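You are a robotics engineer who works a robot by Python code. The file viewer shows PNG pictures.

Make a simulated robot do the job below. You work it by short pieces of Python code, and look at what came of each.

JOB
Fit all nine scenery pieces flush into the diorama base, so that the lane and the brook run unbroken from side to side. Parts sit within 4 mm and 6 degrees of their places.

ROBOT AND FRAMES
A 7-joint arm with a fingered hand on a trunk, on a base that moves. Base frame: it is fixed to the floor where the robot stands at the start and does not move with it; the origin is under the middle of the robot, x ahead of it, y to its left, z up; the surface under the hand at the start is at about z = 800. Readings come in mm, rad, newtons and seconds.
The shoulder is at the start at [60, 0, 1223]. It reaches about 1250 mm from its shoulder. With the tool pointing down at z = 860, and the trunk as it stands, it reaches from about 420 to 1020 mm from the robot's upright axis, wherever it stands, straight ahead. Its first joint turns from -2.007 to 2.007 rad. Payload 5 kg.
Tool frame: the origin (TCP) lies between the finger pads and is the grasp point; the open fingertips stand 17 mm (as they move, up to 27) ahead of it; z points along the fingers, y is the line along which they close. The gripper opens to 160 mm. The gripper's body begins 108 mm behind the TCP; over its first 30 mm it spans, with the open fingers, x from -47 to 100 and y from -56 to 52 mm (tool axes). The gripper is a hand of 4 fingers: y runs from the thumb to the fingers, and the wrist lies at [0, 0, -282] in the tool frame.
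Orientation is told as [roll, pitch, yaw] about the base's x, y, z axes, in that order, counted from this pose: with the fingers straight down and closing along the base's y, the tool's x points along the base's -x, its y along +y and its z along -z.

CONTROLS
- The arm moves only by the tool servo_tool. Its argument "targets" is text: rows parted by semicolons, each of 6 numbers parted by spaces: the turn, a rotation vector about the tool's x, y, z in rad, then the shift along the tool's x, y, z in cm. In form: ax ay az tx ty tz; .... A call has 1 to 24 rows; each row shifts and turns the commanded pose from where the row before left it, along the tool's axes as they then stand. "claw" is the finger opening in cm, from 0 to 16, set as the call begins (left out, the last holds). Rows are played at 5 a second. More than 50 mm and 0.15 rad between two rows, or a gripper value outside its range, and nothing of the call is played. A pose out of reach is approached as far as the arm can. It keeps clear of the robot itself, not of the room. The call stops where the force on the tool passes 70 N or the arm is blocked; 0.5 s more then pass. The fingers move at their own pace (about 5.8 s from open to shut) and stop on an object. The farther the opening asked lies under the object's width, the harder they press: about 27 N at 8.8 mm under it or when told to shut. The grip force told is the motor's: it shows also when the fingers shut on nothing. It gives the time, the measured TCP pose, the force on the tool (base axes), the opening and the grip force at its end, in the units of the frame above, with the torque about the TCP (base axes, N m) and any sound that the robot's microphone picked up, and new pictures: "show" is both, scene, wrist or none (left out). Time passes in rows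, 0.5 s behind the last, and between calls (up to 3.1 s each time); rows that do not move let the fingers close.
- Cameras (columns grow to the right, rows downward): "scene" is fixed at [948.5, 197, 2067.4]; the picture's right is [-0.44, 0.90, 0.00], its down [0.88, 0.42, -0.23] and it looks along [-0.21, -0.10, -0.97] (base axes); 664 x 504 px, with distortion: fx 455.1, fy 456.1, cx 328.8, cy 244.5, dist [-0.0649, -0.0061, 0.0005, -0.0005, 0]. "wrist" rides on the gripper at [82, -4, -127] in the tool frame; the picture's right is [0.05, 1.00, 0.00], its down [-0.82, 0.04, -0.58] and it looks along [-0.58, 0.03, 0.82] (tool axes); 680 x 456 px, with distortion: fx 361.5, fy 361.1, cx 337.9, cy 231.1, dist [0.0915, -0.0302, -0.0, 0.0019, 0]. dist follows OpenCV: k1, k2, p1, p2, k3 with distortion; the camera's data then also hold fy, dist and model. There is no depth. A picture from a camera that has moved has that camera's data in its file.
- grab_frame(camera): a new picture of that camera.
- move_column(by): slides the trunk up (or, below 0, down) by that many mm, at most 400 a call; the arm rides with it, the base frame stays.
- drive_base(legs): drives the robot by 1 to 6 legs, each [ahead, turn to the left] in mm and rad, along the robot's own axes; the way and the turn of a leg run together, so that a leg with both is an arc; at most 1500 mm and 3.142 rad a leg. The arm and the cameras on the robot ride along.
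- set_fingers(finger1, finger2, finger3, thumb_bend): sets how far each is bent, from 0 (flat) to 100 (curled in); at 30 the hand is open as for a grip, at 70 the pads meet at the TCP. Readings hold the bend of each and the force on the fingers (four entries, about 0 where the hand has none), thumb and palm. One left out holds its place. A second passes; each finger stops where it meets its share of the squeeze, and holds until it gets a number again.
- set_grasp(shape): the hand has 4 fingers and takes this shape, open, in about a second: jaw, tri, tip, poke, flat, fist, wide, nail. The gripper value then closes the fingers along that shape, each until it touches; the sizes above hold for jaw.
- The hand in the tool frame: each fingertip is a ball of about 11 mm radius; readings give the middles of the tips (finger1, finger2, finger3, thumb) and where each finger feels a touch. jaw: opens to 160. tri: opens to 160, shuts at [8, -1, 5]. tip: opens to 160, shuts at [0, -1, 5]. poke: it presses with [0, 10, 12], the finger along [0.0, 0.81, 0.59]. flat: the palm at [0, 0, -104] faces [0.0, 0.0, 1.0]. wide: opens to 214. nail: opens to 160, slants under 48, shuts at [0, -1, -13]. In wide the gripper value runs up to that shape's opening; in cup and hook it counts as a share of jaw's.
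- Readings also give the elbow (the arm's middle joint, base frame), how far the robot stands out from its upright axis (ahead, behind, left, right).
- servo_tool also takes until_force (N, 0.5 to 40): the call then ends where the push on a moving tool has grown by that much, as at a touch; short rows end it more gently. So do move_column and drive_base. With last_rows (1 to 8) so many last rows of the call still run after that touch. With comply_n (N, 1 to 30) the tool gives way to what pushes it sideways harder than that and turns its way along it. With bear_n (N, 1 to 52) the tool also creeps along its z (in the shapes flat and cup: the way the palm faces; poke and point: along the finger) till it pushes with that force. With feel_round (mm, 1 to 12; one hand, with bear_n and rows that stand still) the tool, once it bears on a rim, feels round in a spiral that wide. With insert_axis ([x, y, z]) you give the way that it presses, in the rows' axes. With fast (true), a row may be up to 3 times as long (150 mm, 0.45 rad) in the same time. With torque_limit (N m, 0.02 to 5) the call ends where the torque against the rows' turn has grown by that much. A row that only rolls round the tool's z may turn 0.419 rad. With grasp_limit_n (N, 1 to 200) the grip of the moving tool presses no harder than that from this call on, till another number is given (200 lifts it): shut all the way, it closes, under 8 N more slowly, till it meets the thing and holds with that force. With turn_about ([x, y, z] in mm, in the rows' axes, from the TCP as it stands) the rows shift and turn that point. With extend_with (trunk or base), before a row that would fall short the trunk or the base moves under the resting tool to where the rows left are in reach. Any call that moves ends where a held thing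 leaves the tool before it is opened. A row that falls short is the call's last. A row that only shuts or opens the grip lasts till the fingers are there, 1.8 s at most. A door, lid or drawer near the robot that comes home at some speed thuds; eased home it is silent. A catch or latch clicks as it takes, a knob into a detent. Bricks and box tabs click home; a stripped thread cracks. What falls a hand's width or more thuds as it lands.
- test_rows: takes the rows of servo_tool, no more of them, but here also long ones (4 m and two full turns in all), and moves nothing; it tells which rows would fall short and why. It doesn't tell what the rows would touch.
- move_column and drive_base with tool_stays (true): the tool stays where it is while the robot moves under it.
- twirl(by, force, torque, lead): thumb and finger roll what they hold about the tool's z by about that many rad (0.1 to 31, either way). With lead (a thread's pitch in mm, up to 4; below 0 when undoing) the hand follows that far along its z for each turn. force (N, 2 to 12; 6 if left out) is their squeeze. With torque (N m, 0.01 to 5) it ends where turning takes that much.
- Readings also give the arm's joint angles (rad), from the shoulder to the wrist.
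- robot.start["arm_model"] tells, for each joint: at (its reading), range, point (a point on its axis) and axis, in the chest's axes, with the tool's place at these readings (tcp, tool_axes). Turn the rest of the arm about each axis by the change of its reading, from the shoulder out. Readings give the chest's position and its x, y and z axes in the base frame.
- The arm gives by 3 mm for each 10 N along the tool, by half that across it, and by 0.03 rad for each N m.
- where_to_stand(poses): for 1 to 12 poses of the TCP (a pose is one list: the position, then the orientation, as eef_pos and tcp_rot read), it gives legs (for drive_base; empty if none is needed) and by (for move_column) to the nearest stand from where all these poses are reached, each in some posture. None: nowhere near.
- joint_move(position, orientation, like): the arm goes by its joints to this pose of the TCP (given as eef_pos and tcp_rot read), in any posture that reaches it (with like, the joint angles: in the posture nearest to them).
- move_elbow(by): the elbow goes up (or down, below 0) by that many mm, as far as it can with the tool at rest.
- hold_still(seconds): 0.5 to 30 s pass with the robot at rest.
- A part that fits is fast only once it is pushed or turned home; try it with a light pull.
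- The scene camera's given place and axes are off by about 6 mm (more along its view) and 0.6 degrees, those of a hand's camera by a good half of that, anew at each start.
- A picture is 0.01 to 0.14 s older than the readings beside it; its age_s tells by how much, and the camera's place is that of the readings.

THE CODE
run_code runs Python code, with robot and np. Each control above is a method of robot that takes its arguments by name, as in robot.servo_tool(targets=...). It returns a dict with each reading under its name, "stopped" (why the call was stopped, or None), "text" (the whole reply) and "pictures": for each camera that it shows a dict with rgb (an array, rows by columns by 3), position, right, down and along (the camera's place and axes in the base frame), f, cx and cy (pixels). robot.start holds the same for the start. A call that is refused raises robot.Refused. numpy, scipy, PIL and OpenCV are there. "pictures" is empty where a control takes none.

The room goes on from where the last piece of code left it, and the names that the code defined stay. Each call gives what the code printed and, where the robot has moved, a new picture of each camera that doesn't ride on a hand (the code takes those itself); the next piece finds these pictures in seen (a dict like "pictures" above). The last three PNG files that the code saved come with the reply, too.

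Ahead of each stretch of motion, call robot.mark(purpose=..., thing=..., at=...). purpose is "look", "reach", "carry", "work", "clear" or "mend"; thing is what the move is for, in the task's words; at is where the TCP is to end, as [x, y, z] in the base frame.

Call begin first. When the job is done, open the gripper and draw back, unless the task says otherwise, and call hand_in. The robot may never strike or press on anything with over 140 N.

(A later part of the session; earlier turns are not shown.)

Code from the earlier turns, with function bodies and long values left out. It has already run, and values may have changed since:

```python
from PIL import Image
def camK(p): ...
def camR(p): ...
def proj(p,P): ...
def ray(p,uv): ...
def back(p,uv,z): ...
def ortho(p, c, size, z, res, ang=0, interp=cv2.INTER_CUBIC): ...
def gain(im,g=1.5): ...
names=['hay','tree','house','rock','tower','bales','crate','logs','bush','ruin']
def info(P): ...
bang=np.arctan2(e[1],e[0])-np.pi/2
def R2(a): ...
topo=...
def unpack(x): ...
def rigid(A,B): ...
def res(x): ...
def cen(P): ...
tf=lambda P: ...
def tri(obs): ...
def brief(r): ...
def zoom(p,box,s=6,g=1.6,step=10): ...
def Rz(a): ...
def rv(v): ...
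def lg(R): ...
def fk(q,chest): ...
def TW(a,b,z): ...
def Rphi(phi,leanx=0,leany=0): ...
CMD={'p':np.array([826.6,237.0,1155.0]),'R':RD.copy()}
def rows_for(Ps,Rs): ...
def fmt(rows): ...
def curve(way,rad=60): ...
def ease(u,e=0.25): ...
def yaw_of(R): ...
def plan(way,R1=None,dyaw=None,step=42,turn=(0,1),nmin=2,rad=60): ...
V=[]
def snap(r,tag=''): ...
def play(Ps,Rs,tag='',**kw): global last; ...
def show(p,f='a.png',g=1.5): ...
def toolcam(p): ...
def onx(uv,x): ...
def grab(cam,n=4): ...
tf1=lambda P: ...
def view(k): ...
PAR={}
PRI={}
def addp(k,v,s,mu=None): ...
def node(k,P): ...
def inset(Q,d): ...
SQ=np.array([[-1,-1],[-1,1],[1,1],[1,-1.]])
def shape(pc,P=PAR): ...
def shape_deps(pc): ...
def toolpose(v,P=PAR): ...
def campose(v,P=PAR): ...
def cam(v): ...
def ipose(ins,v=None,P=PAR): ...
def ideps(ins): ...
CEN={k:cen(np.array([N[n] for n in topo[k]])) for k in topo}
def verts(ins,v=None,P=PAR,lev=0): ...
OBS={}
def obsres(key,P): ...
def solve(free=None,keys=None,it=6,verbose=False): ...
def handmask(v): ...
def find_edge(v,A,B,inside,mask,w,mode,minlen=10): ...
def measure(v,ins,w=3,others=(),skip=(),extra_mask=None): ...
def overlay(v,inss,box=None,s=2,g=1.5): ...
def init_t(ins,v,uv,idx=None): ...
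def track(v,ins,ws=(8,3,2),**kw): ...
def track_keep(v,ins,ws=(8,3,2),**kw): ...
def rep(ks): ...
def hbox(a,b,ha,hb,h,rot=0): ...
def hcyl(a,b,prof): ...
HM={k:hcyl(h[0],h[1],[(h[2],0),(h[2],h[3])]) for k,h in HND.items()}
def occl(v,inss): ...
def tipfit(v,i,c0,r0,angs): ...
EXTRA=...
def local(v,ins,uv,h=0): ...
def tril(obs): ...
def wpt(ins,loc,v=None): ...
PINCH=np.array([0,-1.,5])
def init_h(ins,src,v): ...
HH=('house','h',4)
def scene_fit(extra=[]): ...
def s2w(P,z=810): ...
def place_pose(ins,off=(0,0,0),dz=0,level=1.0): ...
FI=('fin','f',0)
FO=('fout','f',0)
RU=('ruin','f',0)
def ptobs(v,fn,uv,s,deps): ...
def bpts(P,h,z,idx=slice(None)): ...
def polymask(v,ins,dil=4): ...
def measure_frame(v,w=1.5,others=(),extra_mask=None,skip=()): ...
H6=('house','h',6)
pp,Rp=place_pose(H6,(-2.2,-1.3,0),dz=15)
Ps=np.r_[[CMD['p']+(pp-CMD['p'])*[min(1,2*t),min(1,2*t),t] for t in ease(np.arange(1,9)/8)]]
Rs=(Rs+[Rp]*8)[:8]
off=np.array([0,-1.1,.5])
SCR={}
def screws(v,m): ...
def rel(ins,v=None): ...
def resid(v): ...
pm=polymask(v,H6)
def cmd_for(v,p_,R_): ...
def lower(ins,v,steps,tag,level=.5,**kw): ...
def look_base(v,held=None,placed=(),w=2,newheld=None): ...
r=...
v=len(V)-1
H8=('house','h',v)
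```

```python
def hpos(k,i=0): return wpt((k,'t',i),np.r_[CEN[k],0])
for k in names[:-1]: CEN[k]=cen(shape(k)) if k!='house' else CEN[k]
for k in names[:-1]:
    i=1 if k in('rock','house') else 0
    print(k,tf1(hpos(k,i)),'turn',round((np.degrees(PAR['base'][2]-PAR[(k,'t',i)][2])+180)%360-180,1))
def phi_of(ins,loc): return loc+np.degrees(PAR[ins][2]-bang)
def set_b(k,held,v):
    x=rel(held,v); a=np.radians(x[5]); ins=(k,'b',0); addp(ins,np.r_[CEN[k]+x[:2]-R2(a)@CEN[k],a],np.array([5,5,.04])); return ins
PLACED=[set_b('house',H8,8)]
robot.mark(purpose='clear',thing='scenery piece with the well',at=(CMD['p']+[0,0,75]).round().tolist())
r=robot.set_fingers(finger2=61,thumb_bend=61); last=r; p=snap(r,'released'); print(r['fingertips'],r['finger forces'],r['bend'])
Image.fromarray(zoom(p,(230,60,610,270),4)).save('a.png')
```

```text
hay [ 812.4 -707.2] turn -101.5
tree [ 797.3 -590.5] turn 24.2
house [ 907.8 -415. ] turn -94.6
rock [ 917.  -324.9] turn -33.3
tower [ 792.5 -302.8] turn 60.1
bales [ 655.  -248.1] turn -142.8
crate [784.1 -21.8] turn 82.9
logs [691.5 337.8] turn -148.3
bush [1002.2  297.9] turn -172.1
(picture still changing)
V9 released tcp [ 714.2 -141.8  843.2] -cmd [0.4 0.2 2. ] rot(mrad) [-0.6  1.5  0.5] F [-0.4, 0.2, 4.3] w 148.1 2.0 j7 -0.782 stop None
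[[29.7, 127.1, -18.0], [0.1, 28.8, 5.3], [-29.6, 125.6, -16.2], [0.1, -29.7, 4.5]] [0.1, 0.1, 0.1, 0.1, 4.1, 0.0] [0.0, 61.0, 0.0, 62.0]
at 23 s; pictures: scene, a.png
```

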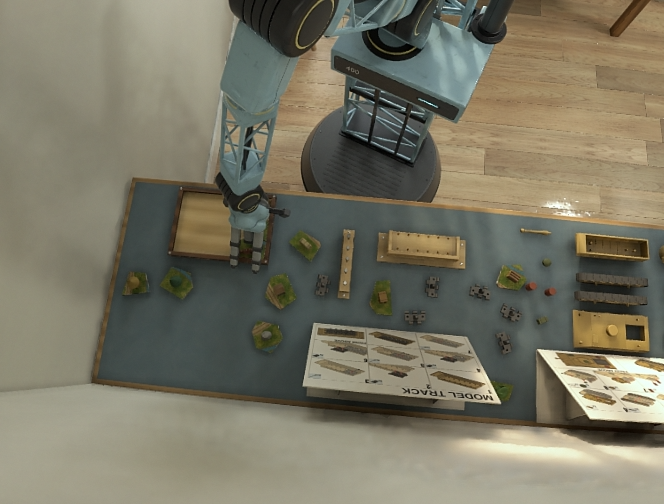

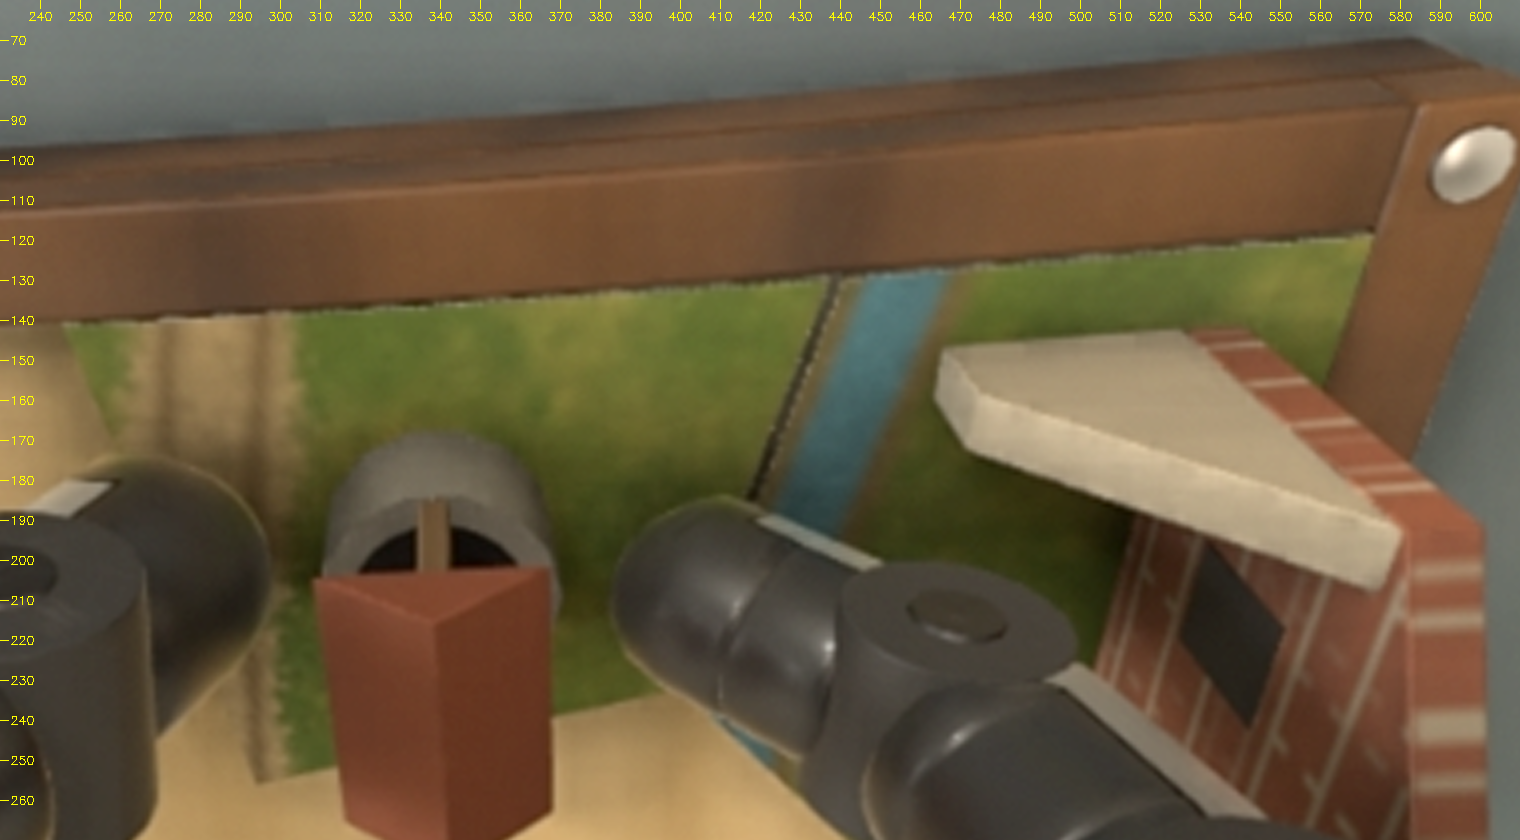

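```python
print(last['text'].split('touch')[1].split('\n')[0] if 'touch' in last['text'] else None)
B0=('bales','t',0); Rg=Rphi(phi_of(B0,-180)); g=hpos('bales'); hov=g+[0,0,72]-Rg@[0,-1,0]
robot.mark(purpose='reach',thing='scenery piece with the sandbags',at=(g+[0,0,21]).round().tolist())
Ps,Rs=plan([CMD['p']+[0,0,85],hov+[0,0,30],hov],Rg,turn=(.3,1),step=36,rad=40)
r=play(Ps,Rs,'over bales')
r=robot.set_fingers(finger1=42,finger3=42,finger2=62,thumb_bend=62); last=r; p=snap(r,'over bales'); print(r['fingertips'],r['bend'])
show(V[-2],'a.png'); show(V[-1],'b.png')
```

```text
: [-, -, -, [5.3, -34.0, 20.0]]
V10 over bales tcp [702.   -0.3 883.5] -cmd [0.6 0.4 1.4] rot(mrad) [-3.4  2.6 -3.3] F [0.6, -0.1, 0.0] w 148.2 0.0 j7 -0.199 stop None
V11 over bales tcp [702.1  -0.  883. ] -cmd [0.7 0.7 0.9] rot(mrad) [-0.9  2.2 -0.4] F [1.1, -0.3, -0.5] w 119.4 0.0 j7 -0.202 stop None
[[30.1, 101.8, 1.5], [-0.6, 26.6, 5.6], [-30.2, 109.0, -2.0], [0.2, -28.4, 3.6]] [21.0, 62.0, 15.0, 61.0]
at 27 s; pictures: scene, a.png, b.png
```

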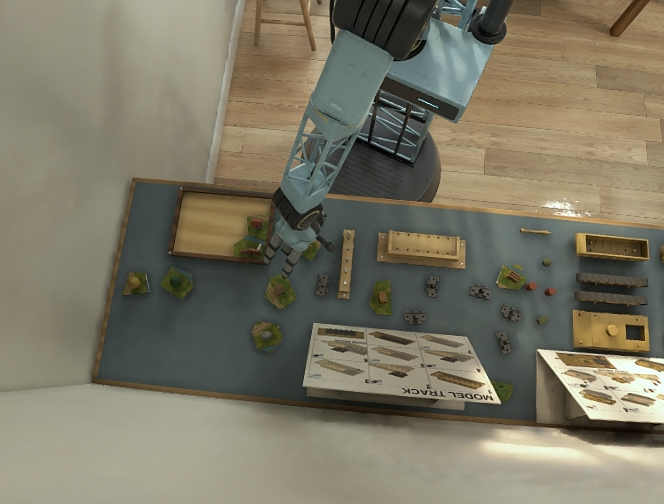

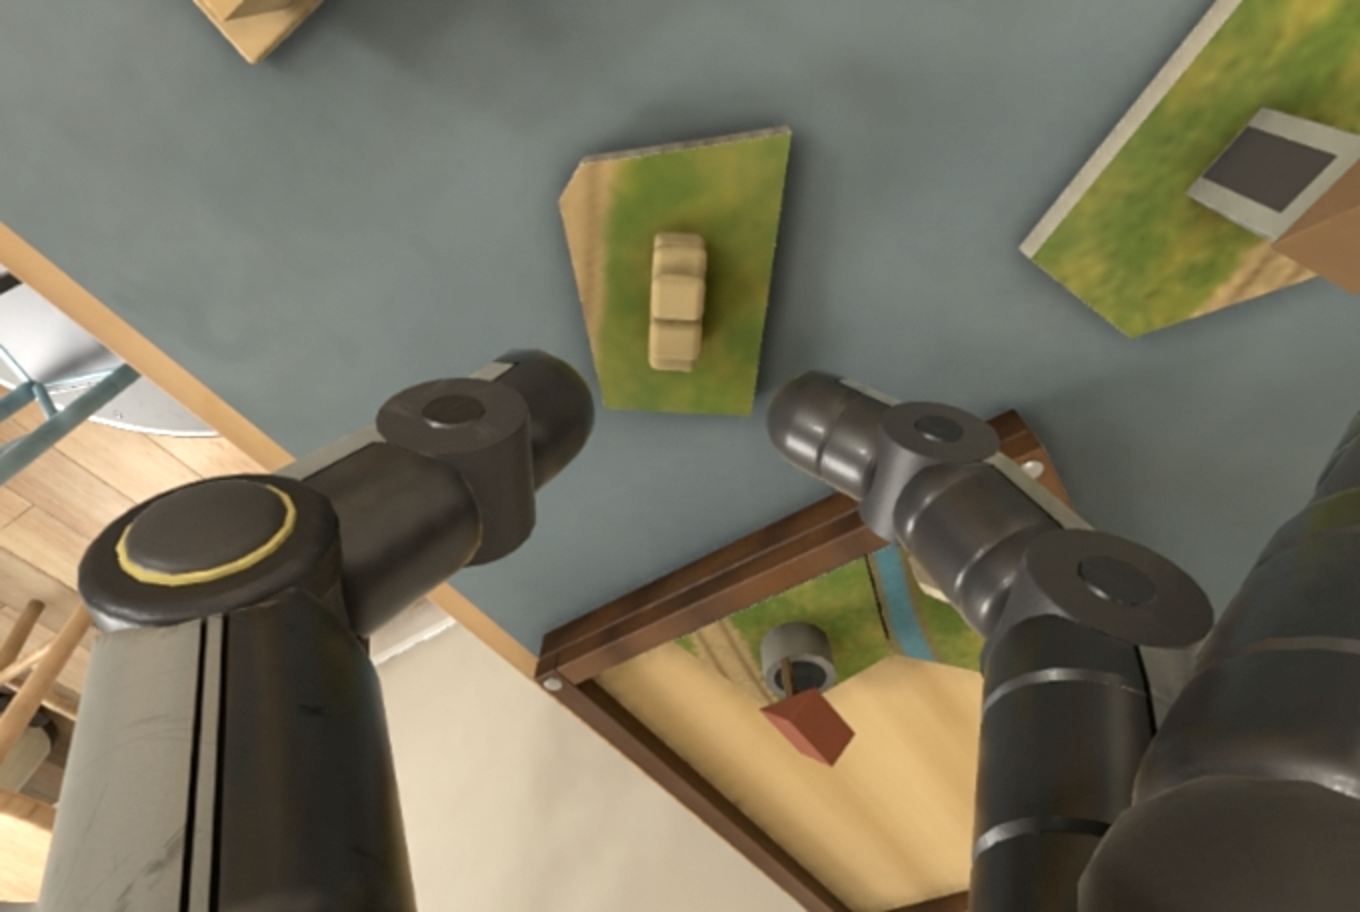

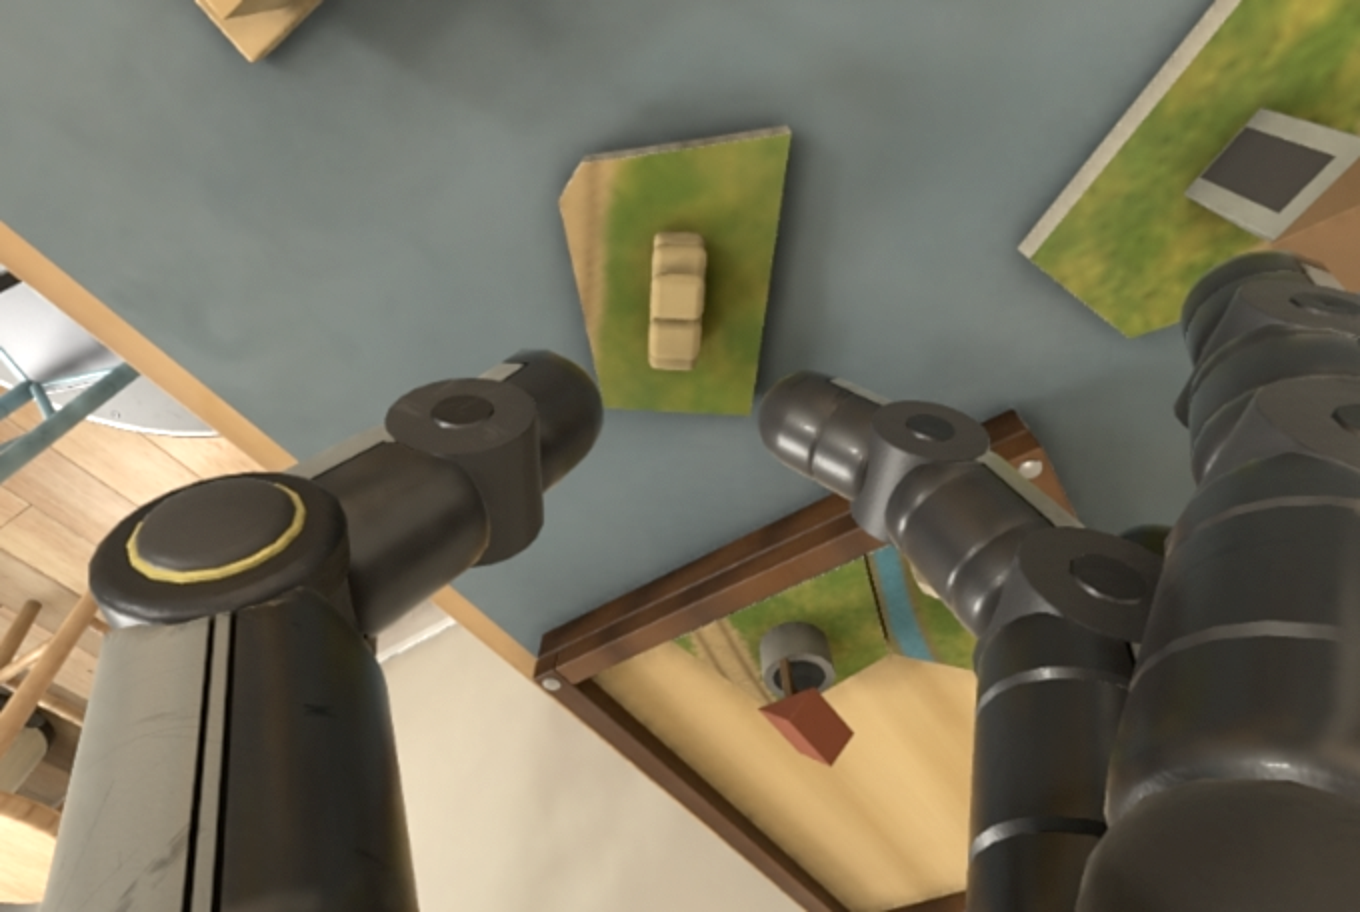

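```python
TO=('tower','t',0)
HM['bales']=hbox(*CEN['bales'],9,21,23)
for v in (10,11):
    for ins in (B0,TO): track_keep(v,ins,(6,2))
v=10; look_base(v,None,PLACED,3); measure(v,PLACED[0],3,skip=(0,1)); measure(9,PLACED[0],2,skip=(0,1)); look_base(9,None,PLACED)
sd=solve(it=6); rep(['mount','zt','ins','base','zb']); resid(10); print(rel(PLACED[0]).round(2))
print(CEN['bales'],local(10,B0,[(326,117),(353,117)]).round(1).tolist(),tril([(10,B0,(338,160)),('W0',B0,(122,42))]),local(10,B0,[(324.5,160),(352,160)],19).round(1).tolist())
print('tower',CEN['tower'],local(10,TO,[(594,96),(632,54)]).round(1).tolist(),tril([(10,TO,(636,122)),('W1',TO,(110.5,48)),('W0',TO,(144,162))]),tril([('W1',TO,(118.5,62)),('W0',TO,(149,171.5))]))
r=robot.set_fingers(finger1=42,finger3=42); last=r; p=snap(r,'over bales'); print(r['fingertips'],r['bend'],r['finger forces'])
Image.fromarray(overlay(len(V)-1,[B0,TO,FI,RU]+PLACED)).save('a.png')
```

```text
mount [-0.3811 -1.2291  0.5723  0.0025 -0.0041 -0.0072] +- [0.4111 0.2413 0.4891 0.0008 0.0012 0.0012]
zt [809.9626] +- [0.4636]
ins [0.2363] +- [0.0728]
base [ 755.294 -236.574    0.37 ] +- [0.3513 0.5114 0.0014]
zb [823.4202] +- [0.6058]
   ('bales', 't', 0) [0, 1, 2, 3, 4] [-0.3 -0.3  0.8  0.3 -0.1  0.2 -0.  -0.6  0.5 -0.2]
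   ('tower', 't', 0) [0, 3, 4] [0.3 0.1 0.3 0.3 0.1 0. ]
   ('fin', 'f', 0) [0, 1] [-0.2 -0.3 -1.9  0.9]
   ('fout', 'f', 0) [0, 1] [ 0.  -0.1 -1.5 -1.8]
   ('ruin', 'f', 0) [0, 4] [-0.6 -0.6  0.1  0.3]
   ('house', 'b', 0) [2, 3] [-1.  -0.9 -1.2  0. ]
   screws [1] [-0.1  0.8]
[-0.08 -0.55  0.    0.    0.   -0.14]
[-63.48150767  88.85759817] [[-55.9, 72.2, 0.0], [-70.8, 71.3, 0.0]] [-63.7  90.4  14.9] [[-56.4, 88.8, 19.0], [-71.1, 88.0, 19.0]]
tower [-55.80295061   8.65111421] [[-66.3, -1.3, 0.0], [-66.3, 19.9, 0.0]] [-69.5  -3.   38.7] [-61.6   7.9  38.6]
V12 over bales tcp [702.1  -0.  883. ] -cmd [0.7 0.7 0.9] rot(mrad) [-0.9  2.2 -0.4] F [0.2, 0.8, 0.1] w 109.2 0.0 j7 -0.202 stop None
[[30.3, 91.3, 4.9], [-0.6, 26.6, 5.6], [-29.6, 93.4, 3.5], [0.2, -28.4, 3.6]] [30.0, 62.0, 27.0, 61.0] [0.0, 0.0, 0.1, 0.0, 0.0, 0.1]
at 28 s; pictures: scene, a.png
```

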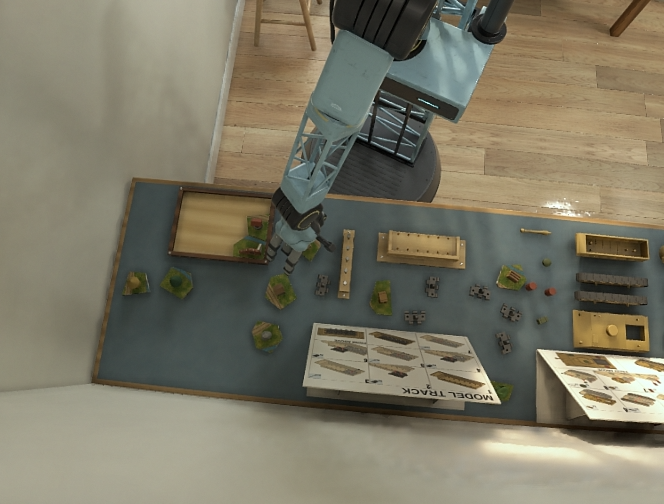

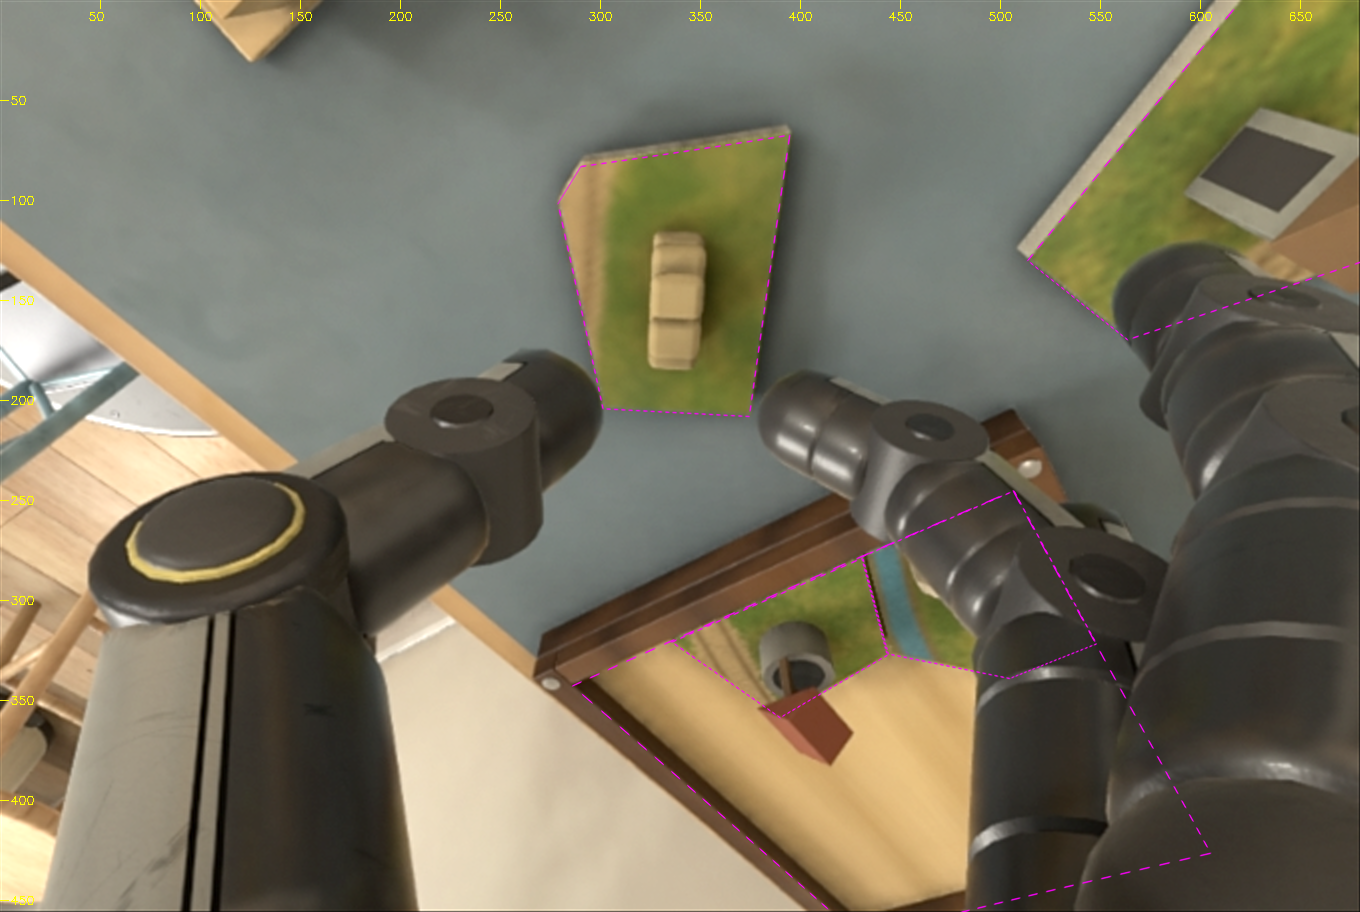

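```python
def descend(ins,v,loc,h,Rg,tag,step=16,**kw):
    g=wpt(ins,np.r_[loc,h-5]); tp_,tR=cmd_for(v,g-Rg@PINCH,Rg)
    n=int(max(3,np.ceil(np.linalg.norm(tp_-CMD['p'])/step/.75))); t=ease(np.arange(1,n+1)/n); d=lg(tR@CMD['R'].T)
    Ps=[CMD['p']+(tp_-CMD['p'])*[min(1,3*u),min(1,3*u),u] for u in t]; Rs=[rv(d*min(1,2.5*u))@CMD['R'] for u in t]
    return play(Ps,Rs,tag,until_force=5,**kw)
robot.mark(purpose='reach',thing='scenery piece with the sandbags',at=(hpos('bales')+[0,0,20]).round().tolist())
track_keep(12,B0,(2,)); solve([('v',12)],[(12,B0)],it=4)
r=descend(B0,12,CEN['bales'],20,Rphi(phi_of(B0,-180)),'at bales'); print(r['fingertips'],r['bend'],r['finger forces'])
v=len(V)-1; track_keep(v,B0,(3,2)); solve([('v',v)],[(v,B0)],it=4); resid(v)
Image.fromarray(overlay(v,[B0,TO,FI,RU]+PLACED)).save('a.png'); Image.fromarray(np.hstack([zoom(V[10],(300,105,380,235),7),zoom(V[v],(300,135,380,265),7)])).save('b.png')
```

```text
V13 at bales tcp [702.4  -0.1 828.8] -cmd [ 1.3  1.5 -0.1] rot(mrad) [ 0.9 -1.7  0.4] F [0.1, -0.1, 0.4] w 86.1 0.1 j7 -0.248 stop None
[[30.6, 67.3, 7.4], [-0.6, 26.6, 5.6], [-29.9, 67.9, 6.6], [0.2, -28.4, 3.6]] [42.0, 62.0, 41.0, 61.0] [0.0, 0.1, 0.0, 0.1, 0.0, 0.1]
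   ('bales', 't', 0) [0, 1, 2, 3, 4] [ 1.5 -0.5  0.6 -0.1 -0.5 -0.2  0.2  0.4 -0.7  0.4]
at 31 s; pictures: scene, a.png, b.png
```

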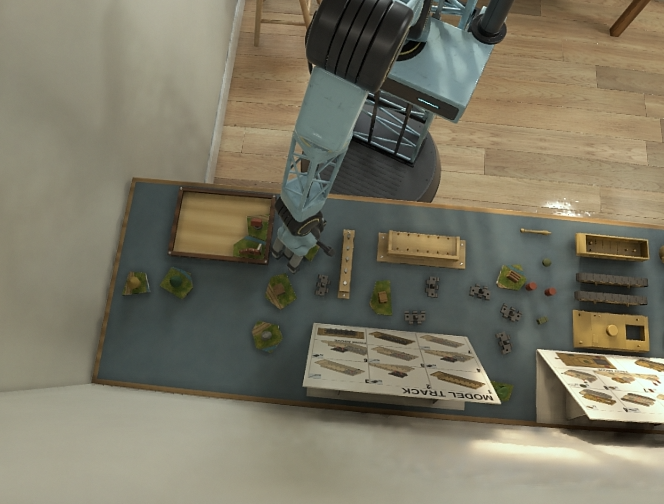

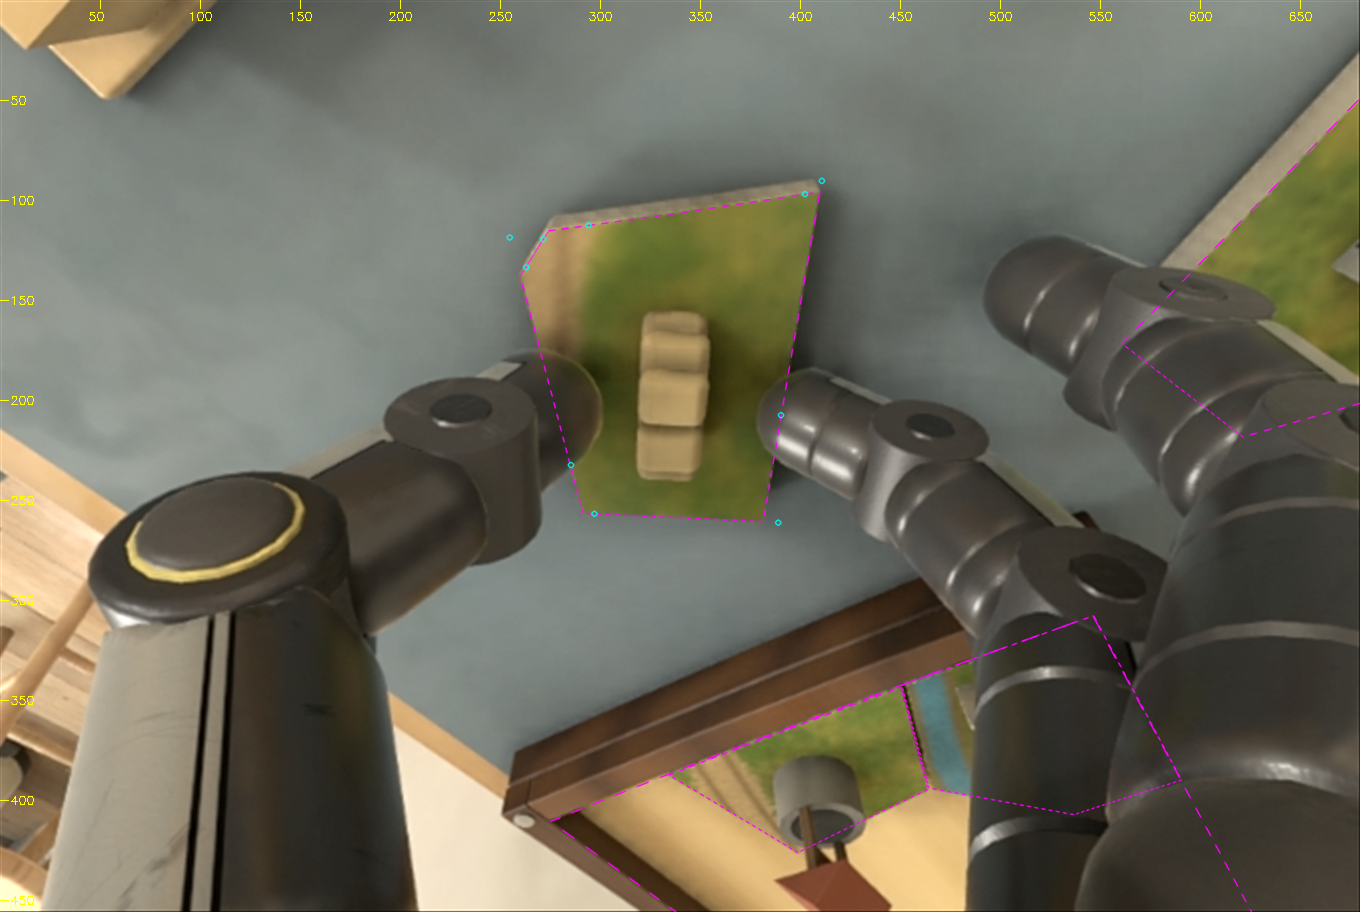

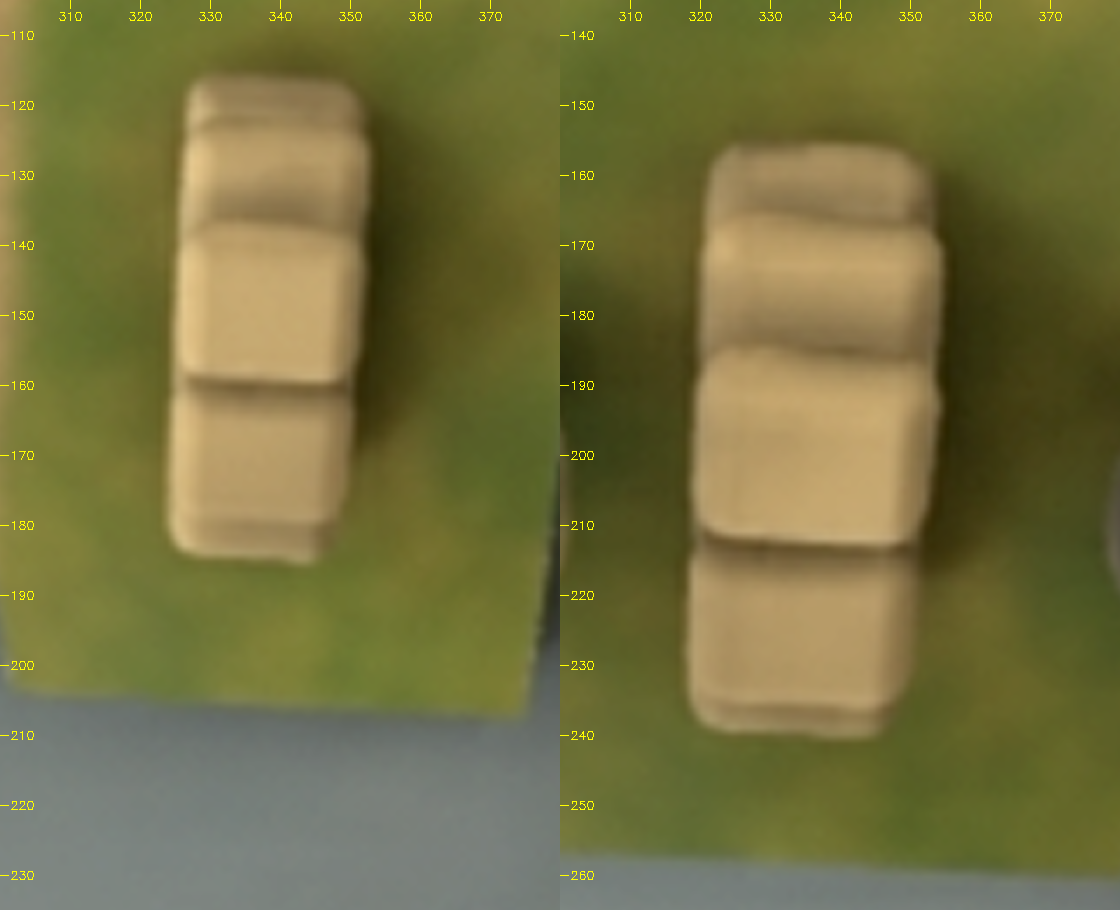

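```python
print(tril([(10,B0,(338,159)),(13,B0,(335,212.3)),('W0',B0,(121.5,42))]))
r=robot.set_fingers(finger2=70,thumb_bend=70); last=r; p=snap(r,'grip bales'); print(r['text'])
v=len(V)-1; HB=('bales','h',v); init_h(HB,B0,13); print(PAR[HB].round(3)); track(v,HB,(6,3,2)); print(PAR[HB].round(3))
Image.fromarray(overlay(v,[HB])).save('a.png')
```

```text
[-63.5  89.8  16.2]
(picture still changing)
V14 grip bales tcp [700.8  -0.4 831. ] -cmd [-0.2  1.2  2.2] rot(mrad) [ 1.3 -1.4  0.7] F [-2.0, 1.0, 4.7] w 70.8 10.6 j7 -0.248 stop None
clock: 32.0
eef_pos: [700.3, -1.3, 831.2]
tcp_rot: [0.003, 0.002, -1.851]
force: [-2.0, 1.0, 4.7]
mean force: [-1.15, 0.36, 3.56]
ft_torque: [-0.04, -0.1, 0.01]
grip_width: 70.8
finger_force: 10.6
shape: fingers
bend: [42.0, 65.0, 42.0, 70.0]
finger forces: [0.0, 11.3, 0.0, 0.1, 10.8, 0.0]
fingertips: [[30.6, 67.3, 7.4], [-0.7, 18.6, 8.3], [-30.4, 67.8, 7.0], [0.0, -13.5, 3.2]]
touch: [-, [0.2, 13.6, 12.7], -, [-0.6, -4.9, 7.6]]
joint angles: [-0.15, 0.768, -0.176, 2.18, 0.564, 0.234, -0.248]
elbow: [567.4, 48.8, 1552.5]
trunk travel left (down, up): [-578.0, 412.0]
robot x, y, heading: [128.7, 0.1, -0.002]
stands out: [670.0, 310.0, 350.0, 350.0]
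chest position: [128.3, -0.6, 1222.4]
chest axes: [[1.0, -0.0001, 0.0002], [0.0001, 1.0, -0.0001], [-0.0002, 0.0001, 1.0]]
[-0.368 -1.716 19.336 -0.003 -0.003 -1.571]
[-0.639 -1.337 19.429 -0.024  0.027 -1.569]
at 32 s; pictures: scene, a.png
```

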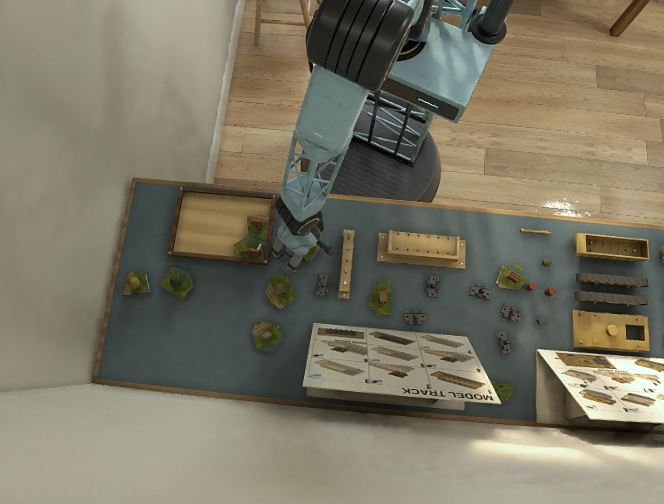

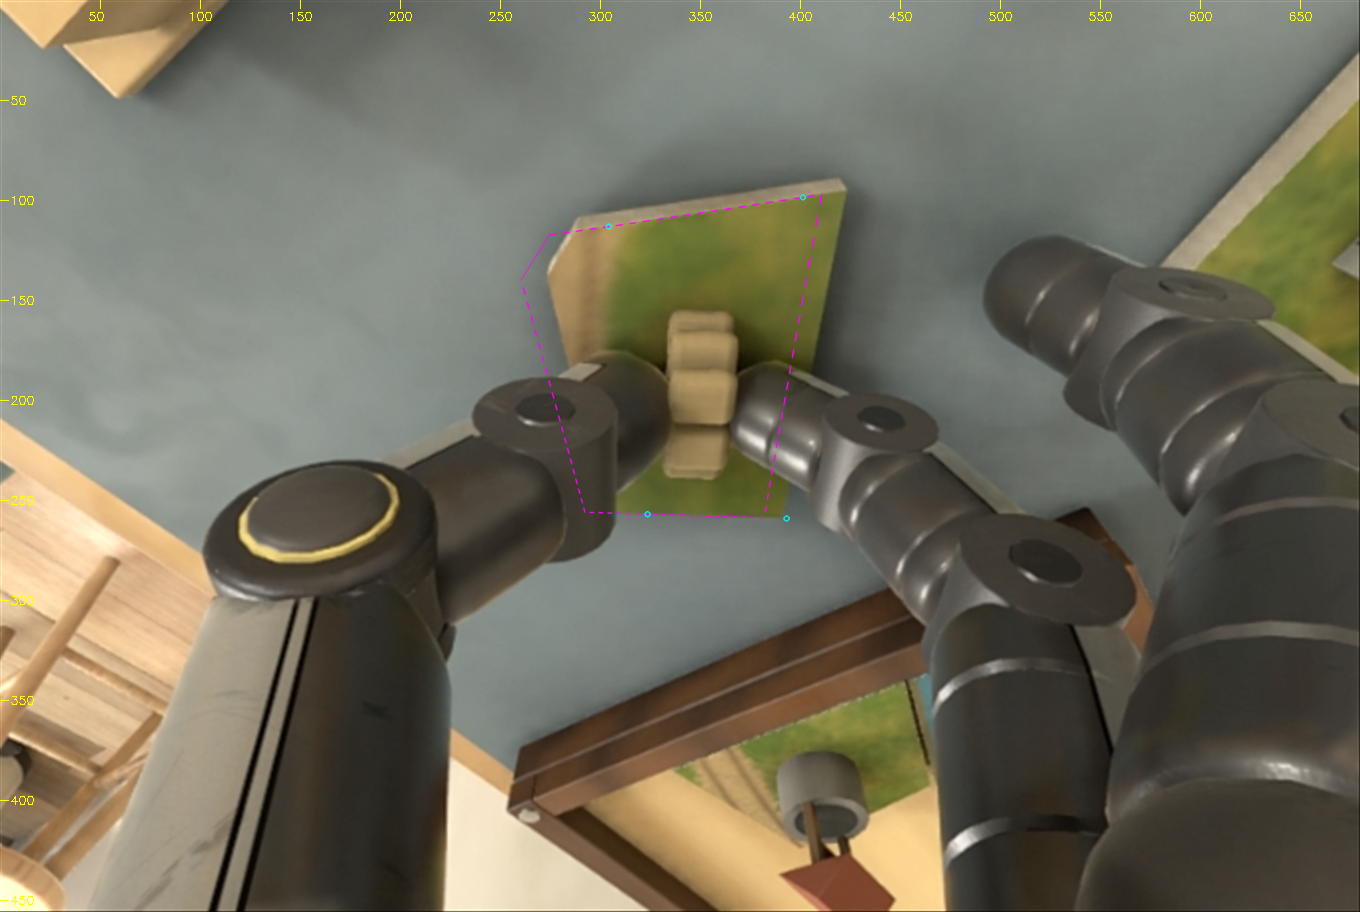

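```python
PAR[HB][:]=[-.4,4.5,21,0,0,-1.571]; PRI[HB]=(PAR[HB].copy(),PRI[HB][1]); track(14,HB,(5,3,2)); print(PAR[HB].round(3))
pp,Rp=place_pose(HB,(.5,-6,0),dz=20,level=0)
robot.mark(purpose='carry',thing='scenery piece with the sandbags',at=place_pose(HB)[0].round().tolist())
top=930
Ps,Rs=plan([np.r_[CMD['p'][:2],top],np.r_[pp[:2],top],pp],Rp,dyaw=-143,turn=(.08,.92),rad=35); print(len(Ps))
def sweep(Ps,Rs):
    for P_,R_ in zip(Ps,Rs): print(tf1(P_),round(P_[2]),round(np.degrees(yaw_of(R_)-bang)+90),end=' | ')
sweep(Ps,Rs); print(robot.test_rows(targets=fmt(rows_for(Ps,Rs)))['text'])
```

```text
[-0.217  3.736 20.336 -0.03  -0.004 -1.573]
25
[ 655.2 -249.4] 830 -37 | [ 655.2 -249.4] 834 -37 | [ 655.2 -249.4] 841 -38 | [ 655.2 -249.4] 850 -42 | [ 655.2 -249.4] 862 -48 | [ 655.2 -249.4] 877 -56 | [ 655.2 -249.4] 894 -64 | [ 653.1 -252.9] 910 -72 | [ 646.8 -263.6] 921 -80 | [ 638.9 -277.2] 926 -88 | [ 630.5 -291.4] 929 -96 | [ 622.  -305.8] 930 -104 | [ 613.5 -320.2] 930 248 | [ 605.  -334.7] 930 240 | [ 596.5 -349.1] 930 232 | [ 588.  -363.5] 929 224 | [ 579.6 -377.8] 927 216 | [ 571.6 -391.4] 921 208 | [ 565.1 -402.5] 911 200 | [ 562.9 -406.2] 897 192 | [ 562.9 -406.2] 885 186 | [ 562.9 -406.2] 876 182 | [ 562.9 -406.2] 869 181 | [ 562.9 -406.2] 865 181 | [ 562.9 -406.2] 864 181 | Traceback (most recent call last):
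  File "code29", line 9, in <module>
    sweep(Ps,Rs); print(robot.test_rows(targets=fmt(rows_for(Ps,Rs)))['text'])
                        ~~~~~~~~~~~~~~~^^^^^^^^^^^^^^^^^^^^^^^^^^^^^^
Refused: the rows must be a list of 1 to 24 entries
at 32 s; pictures: none, as the robot has not moved
```

```python
Ps,Rs=plan([np.r_[CMD['p'][:2],top],np.r_[pp[:2],top],pp],Rp,dyaw=-143,turn=(.08,.95),rad=35); print(len(Ps))
r=play(Ps,Rs,'bales hover'); print(r['finger forces'],r['fingertips'],r['joint angles'])
def hover_look(prev,ws=(6,3,2),full=True):
    global sd
    v=len(V)-1; H=(prev[0],'h',v); addp(H,PAR[prev],np.array([3,3,1.5,.04,.05,.1])); track(v,H,ws)
    look_base(v,H,PLACED,3); pm=polymask(v,H)
    for ins in PLACED: measure(v,ins,3,PLACED+[H,RU],skip=closed(ins[0]),extra_mask=pm)
    measure(v,RU,2,PLACED+[H],skip=closed('ruin'),extra_mask=pm)
    sd=solve(it=5); resid(v); print('in hand',PAR[H].round(3),'ins',PAR['ins'].round(2)); print('rel',rel(H,v).round(2))
    for ins in PLACED: print(ins[0],rel(ins)[[0,1,5]].round(2),end='; ')
    Image.fromarray(overlay(v,[H,FI,RU]+PLACED)).save('a.png'); return v,H
def closed(k):
    have=[i[0] for i in PLACED]+['ruin']; out=[]; t=topo[k]
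    for e in range(len(t)):
        a,b=t[e],t[(e+1)%len(t)]; nb=[j for j in topo if j!=k and a in topo[j] and b in topo[j]]
        if not nb or nb[0] in have: out.append(e)
    return out
v,HB=hover_look(HB)
```

```text
24
V15 bales hover tcp [ 670.4 -179.8  864.4] -cmd [0.3 1.1 0.6] rot(mrad) [-0.5  4.  -0.6] F [0.0, 0.0, -0.4] w 68.5 7.3 j7 1.363 stop None
[0.0, 7.0, 0.0, 0.0, 7.6, 0.0] [[30.6, 67.3, 7.4], [0.5, 22.3, 8.4], [-30.4, 67.8, 7.0], [-0.6, -10.1, 2.8]] [-0.286, 0.885, -0.768, 2.185, 1.215, 0.609, 1.363]
   ('bales', 'h', 15) [0, 1, 2, 3, 4] [ -0.2  -0.5   2.6   3.2  -0.1 -12.1   0.3   0.2  -0.6   0.8]
   ('fin', 'f', 0) [0] [-3.6 -3.5]
   ('fout', 'f', 0) [0] [0.6 0.1]
   ('ruin', 'f', 0) [3, 4] [-0.  -0.1 -0.2  0.7]
   ('house', 'b', 0) [2] [ 0.2 -0. ]
in hand [-2.232  3.186 23.228  0.004 -0.031 -1.559] ins [0.22]
rel [ 1.67 -4.11 16.71  1.86  0.48  0.82]
house [-0.02 -0.67 -0.14];
at 37 s; pictures: scene, a.png
```

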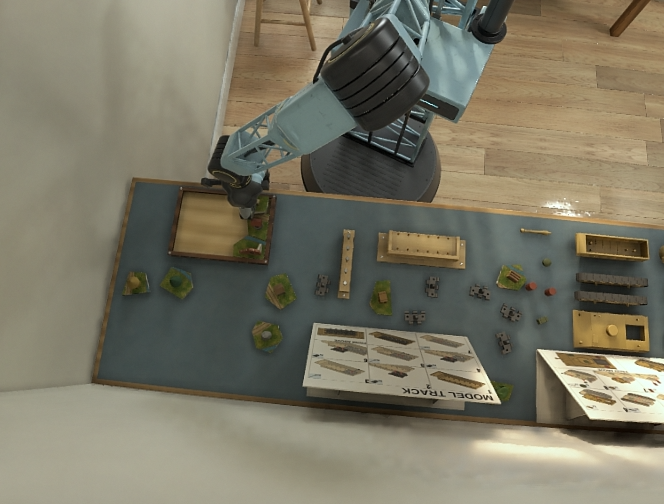

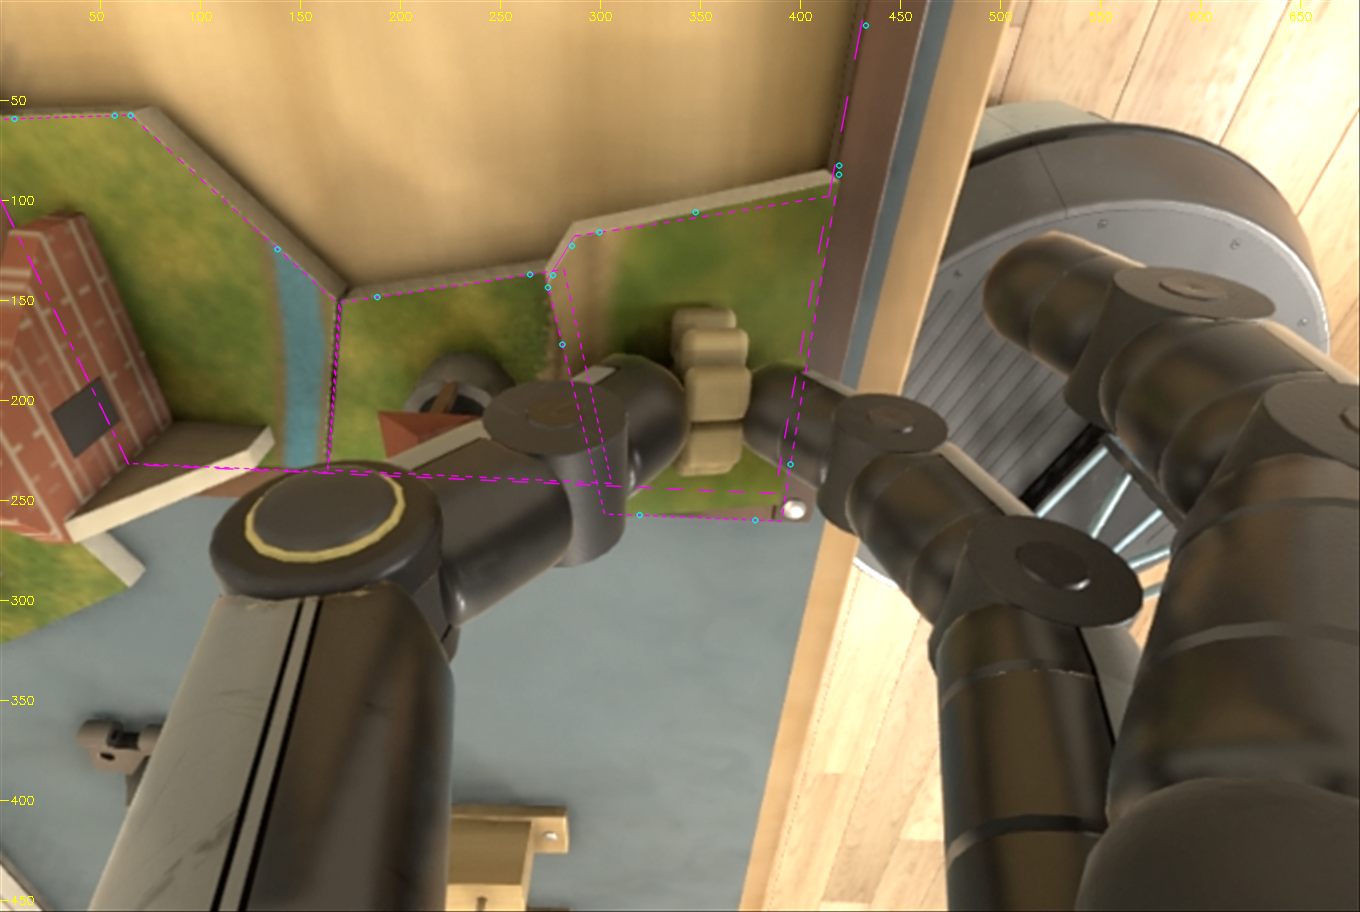

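```python
Image.fromarray(np.hstack([zoom(V[14],(265,80,430,270),4,1.6),zoom(V[15],(265,80,430,270),4,1.9)])).save('b.png')
Image.fromarray(zoom(V[15],(260,78,435,268),6,2.0)).save('a.png')
```

```text
at 37 s; pictures: b.png, a.png
```

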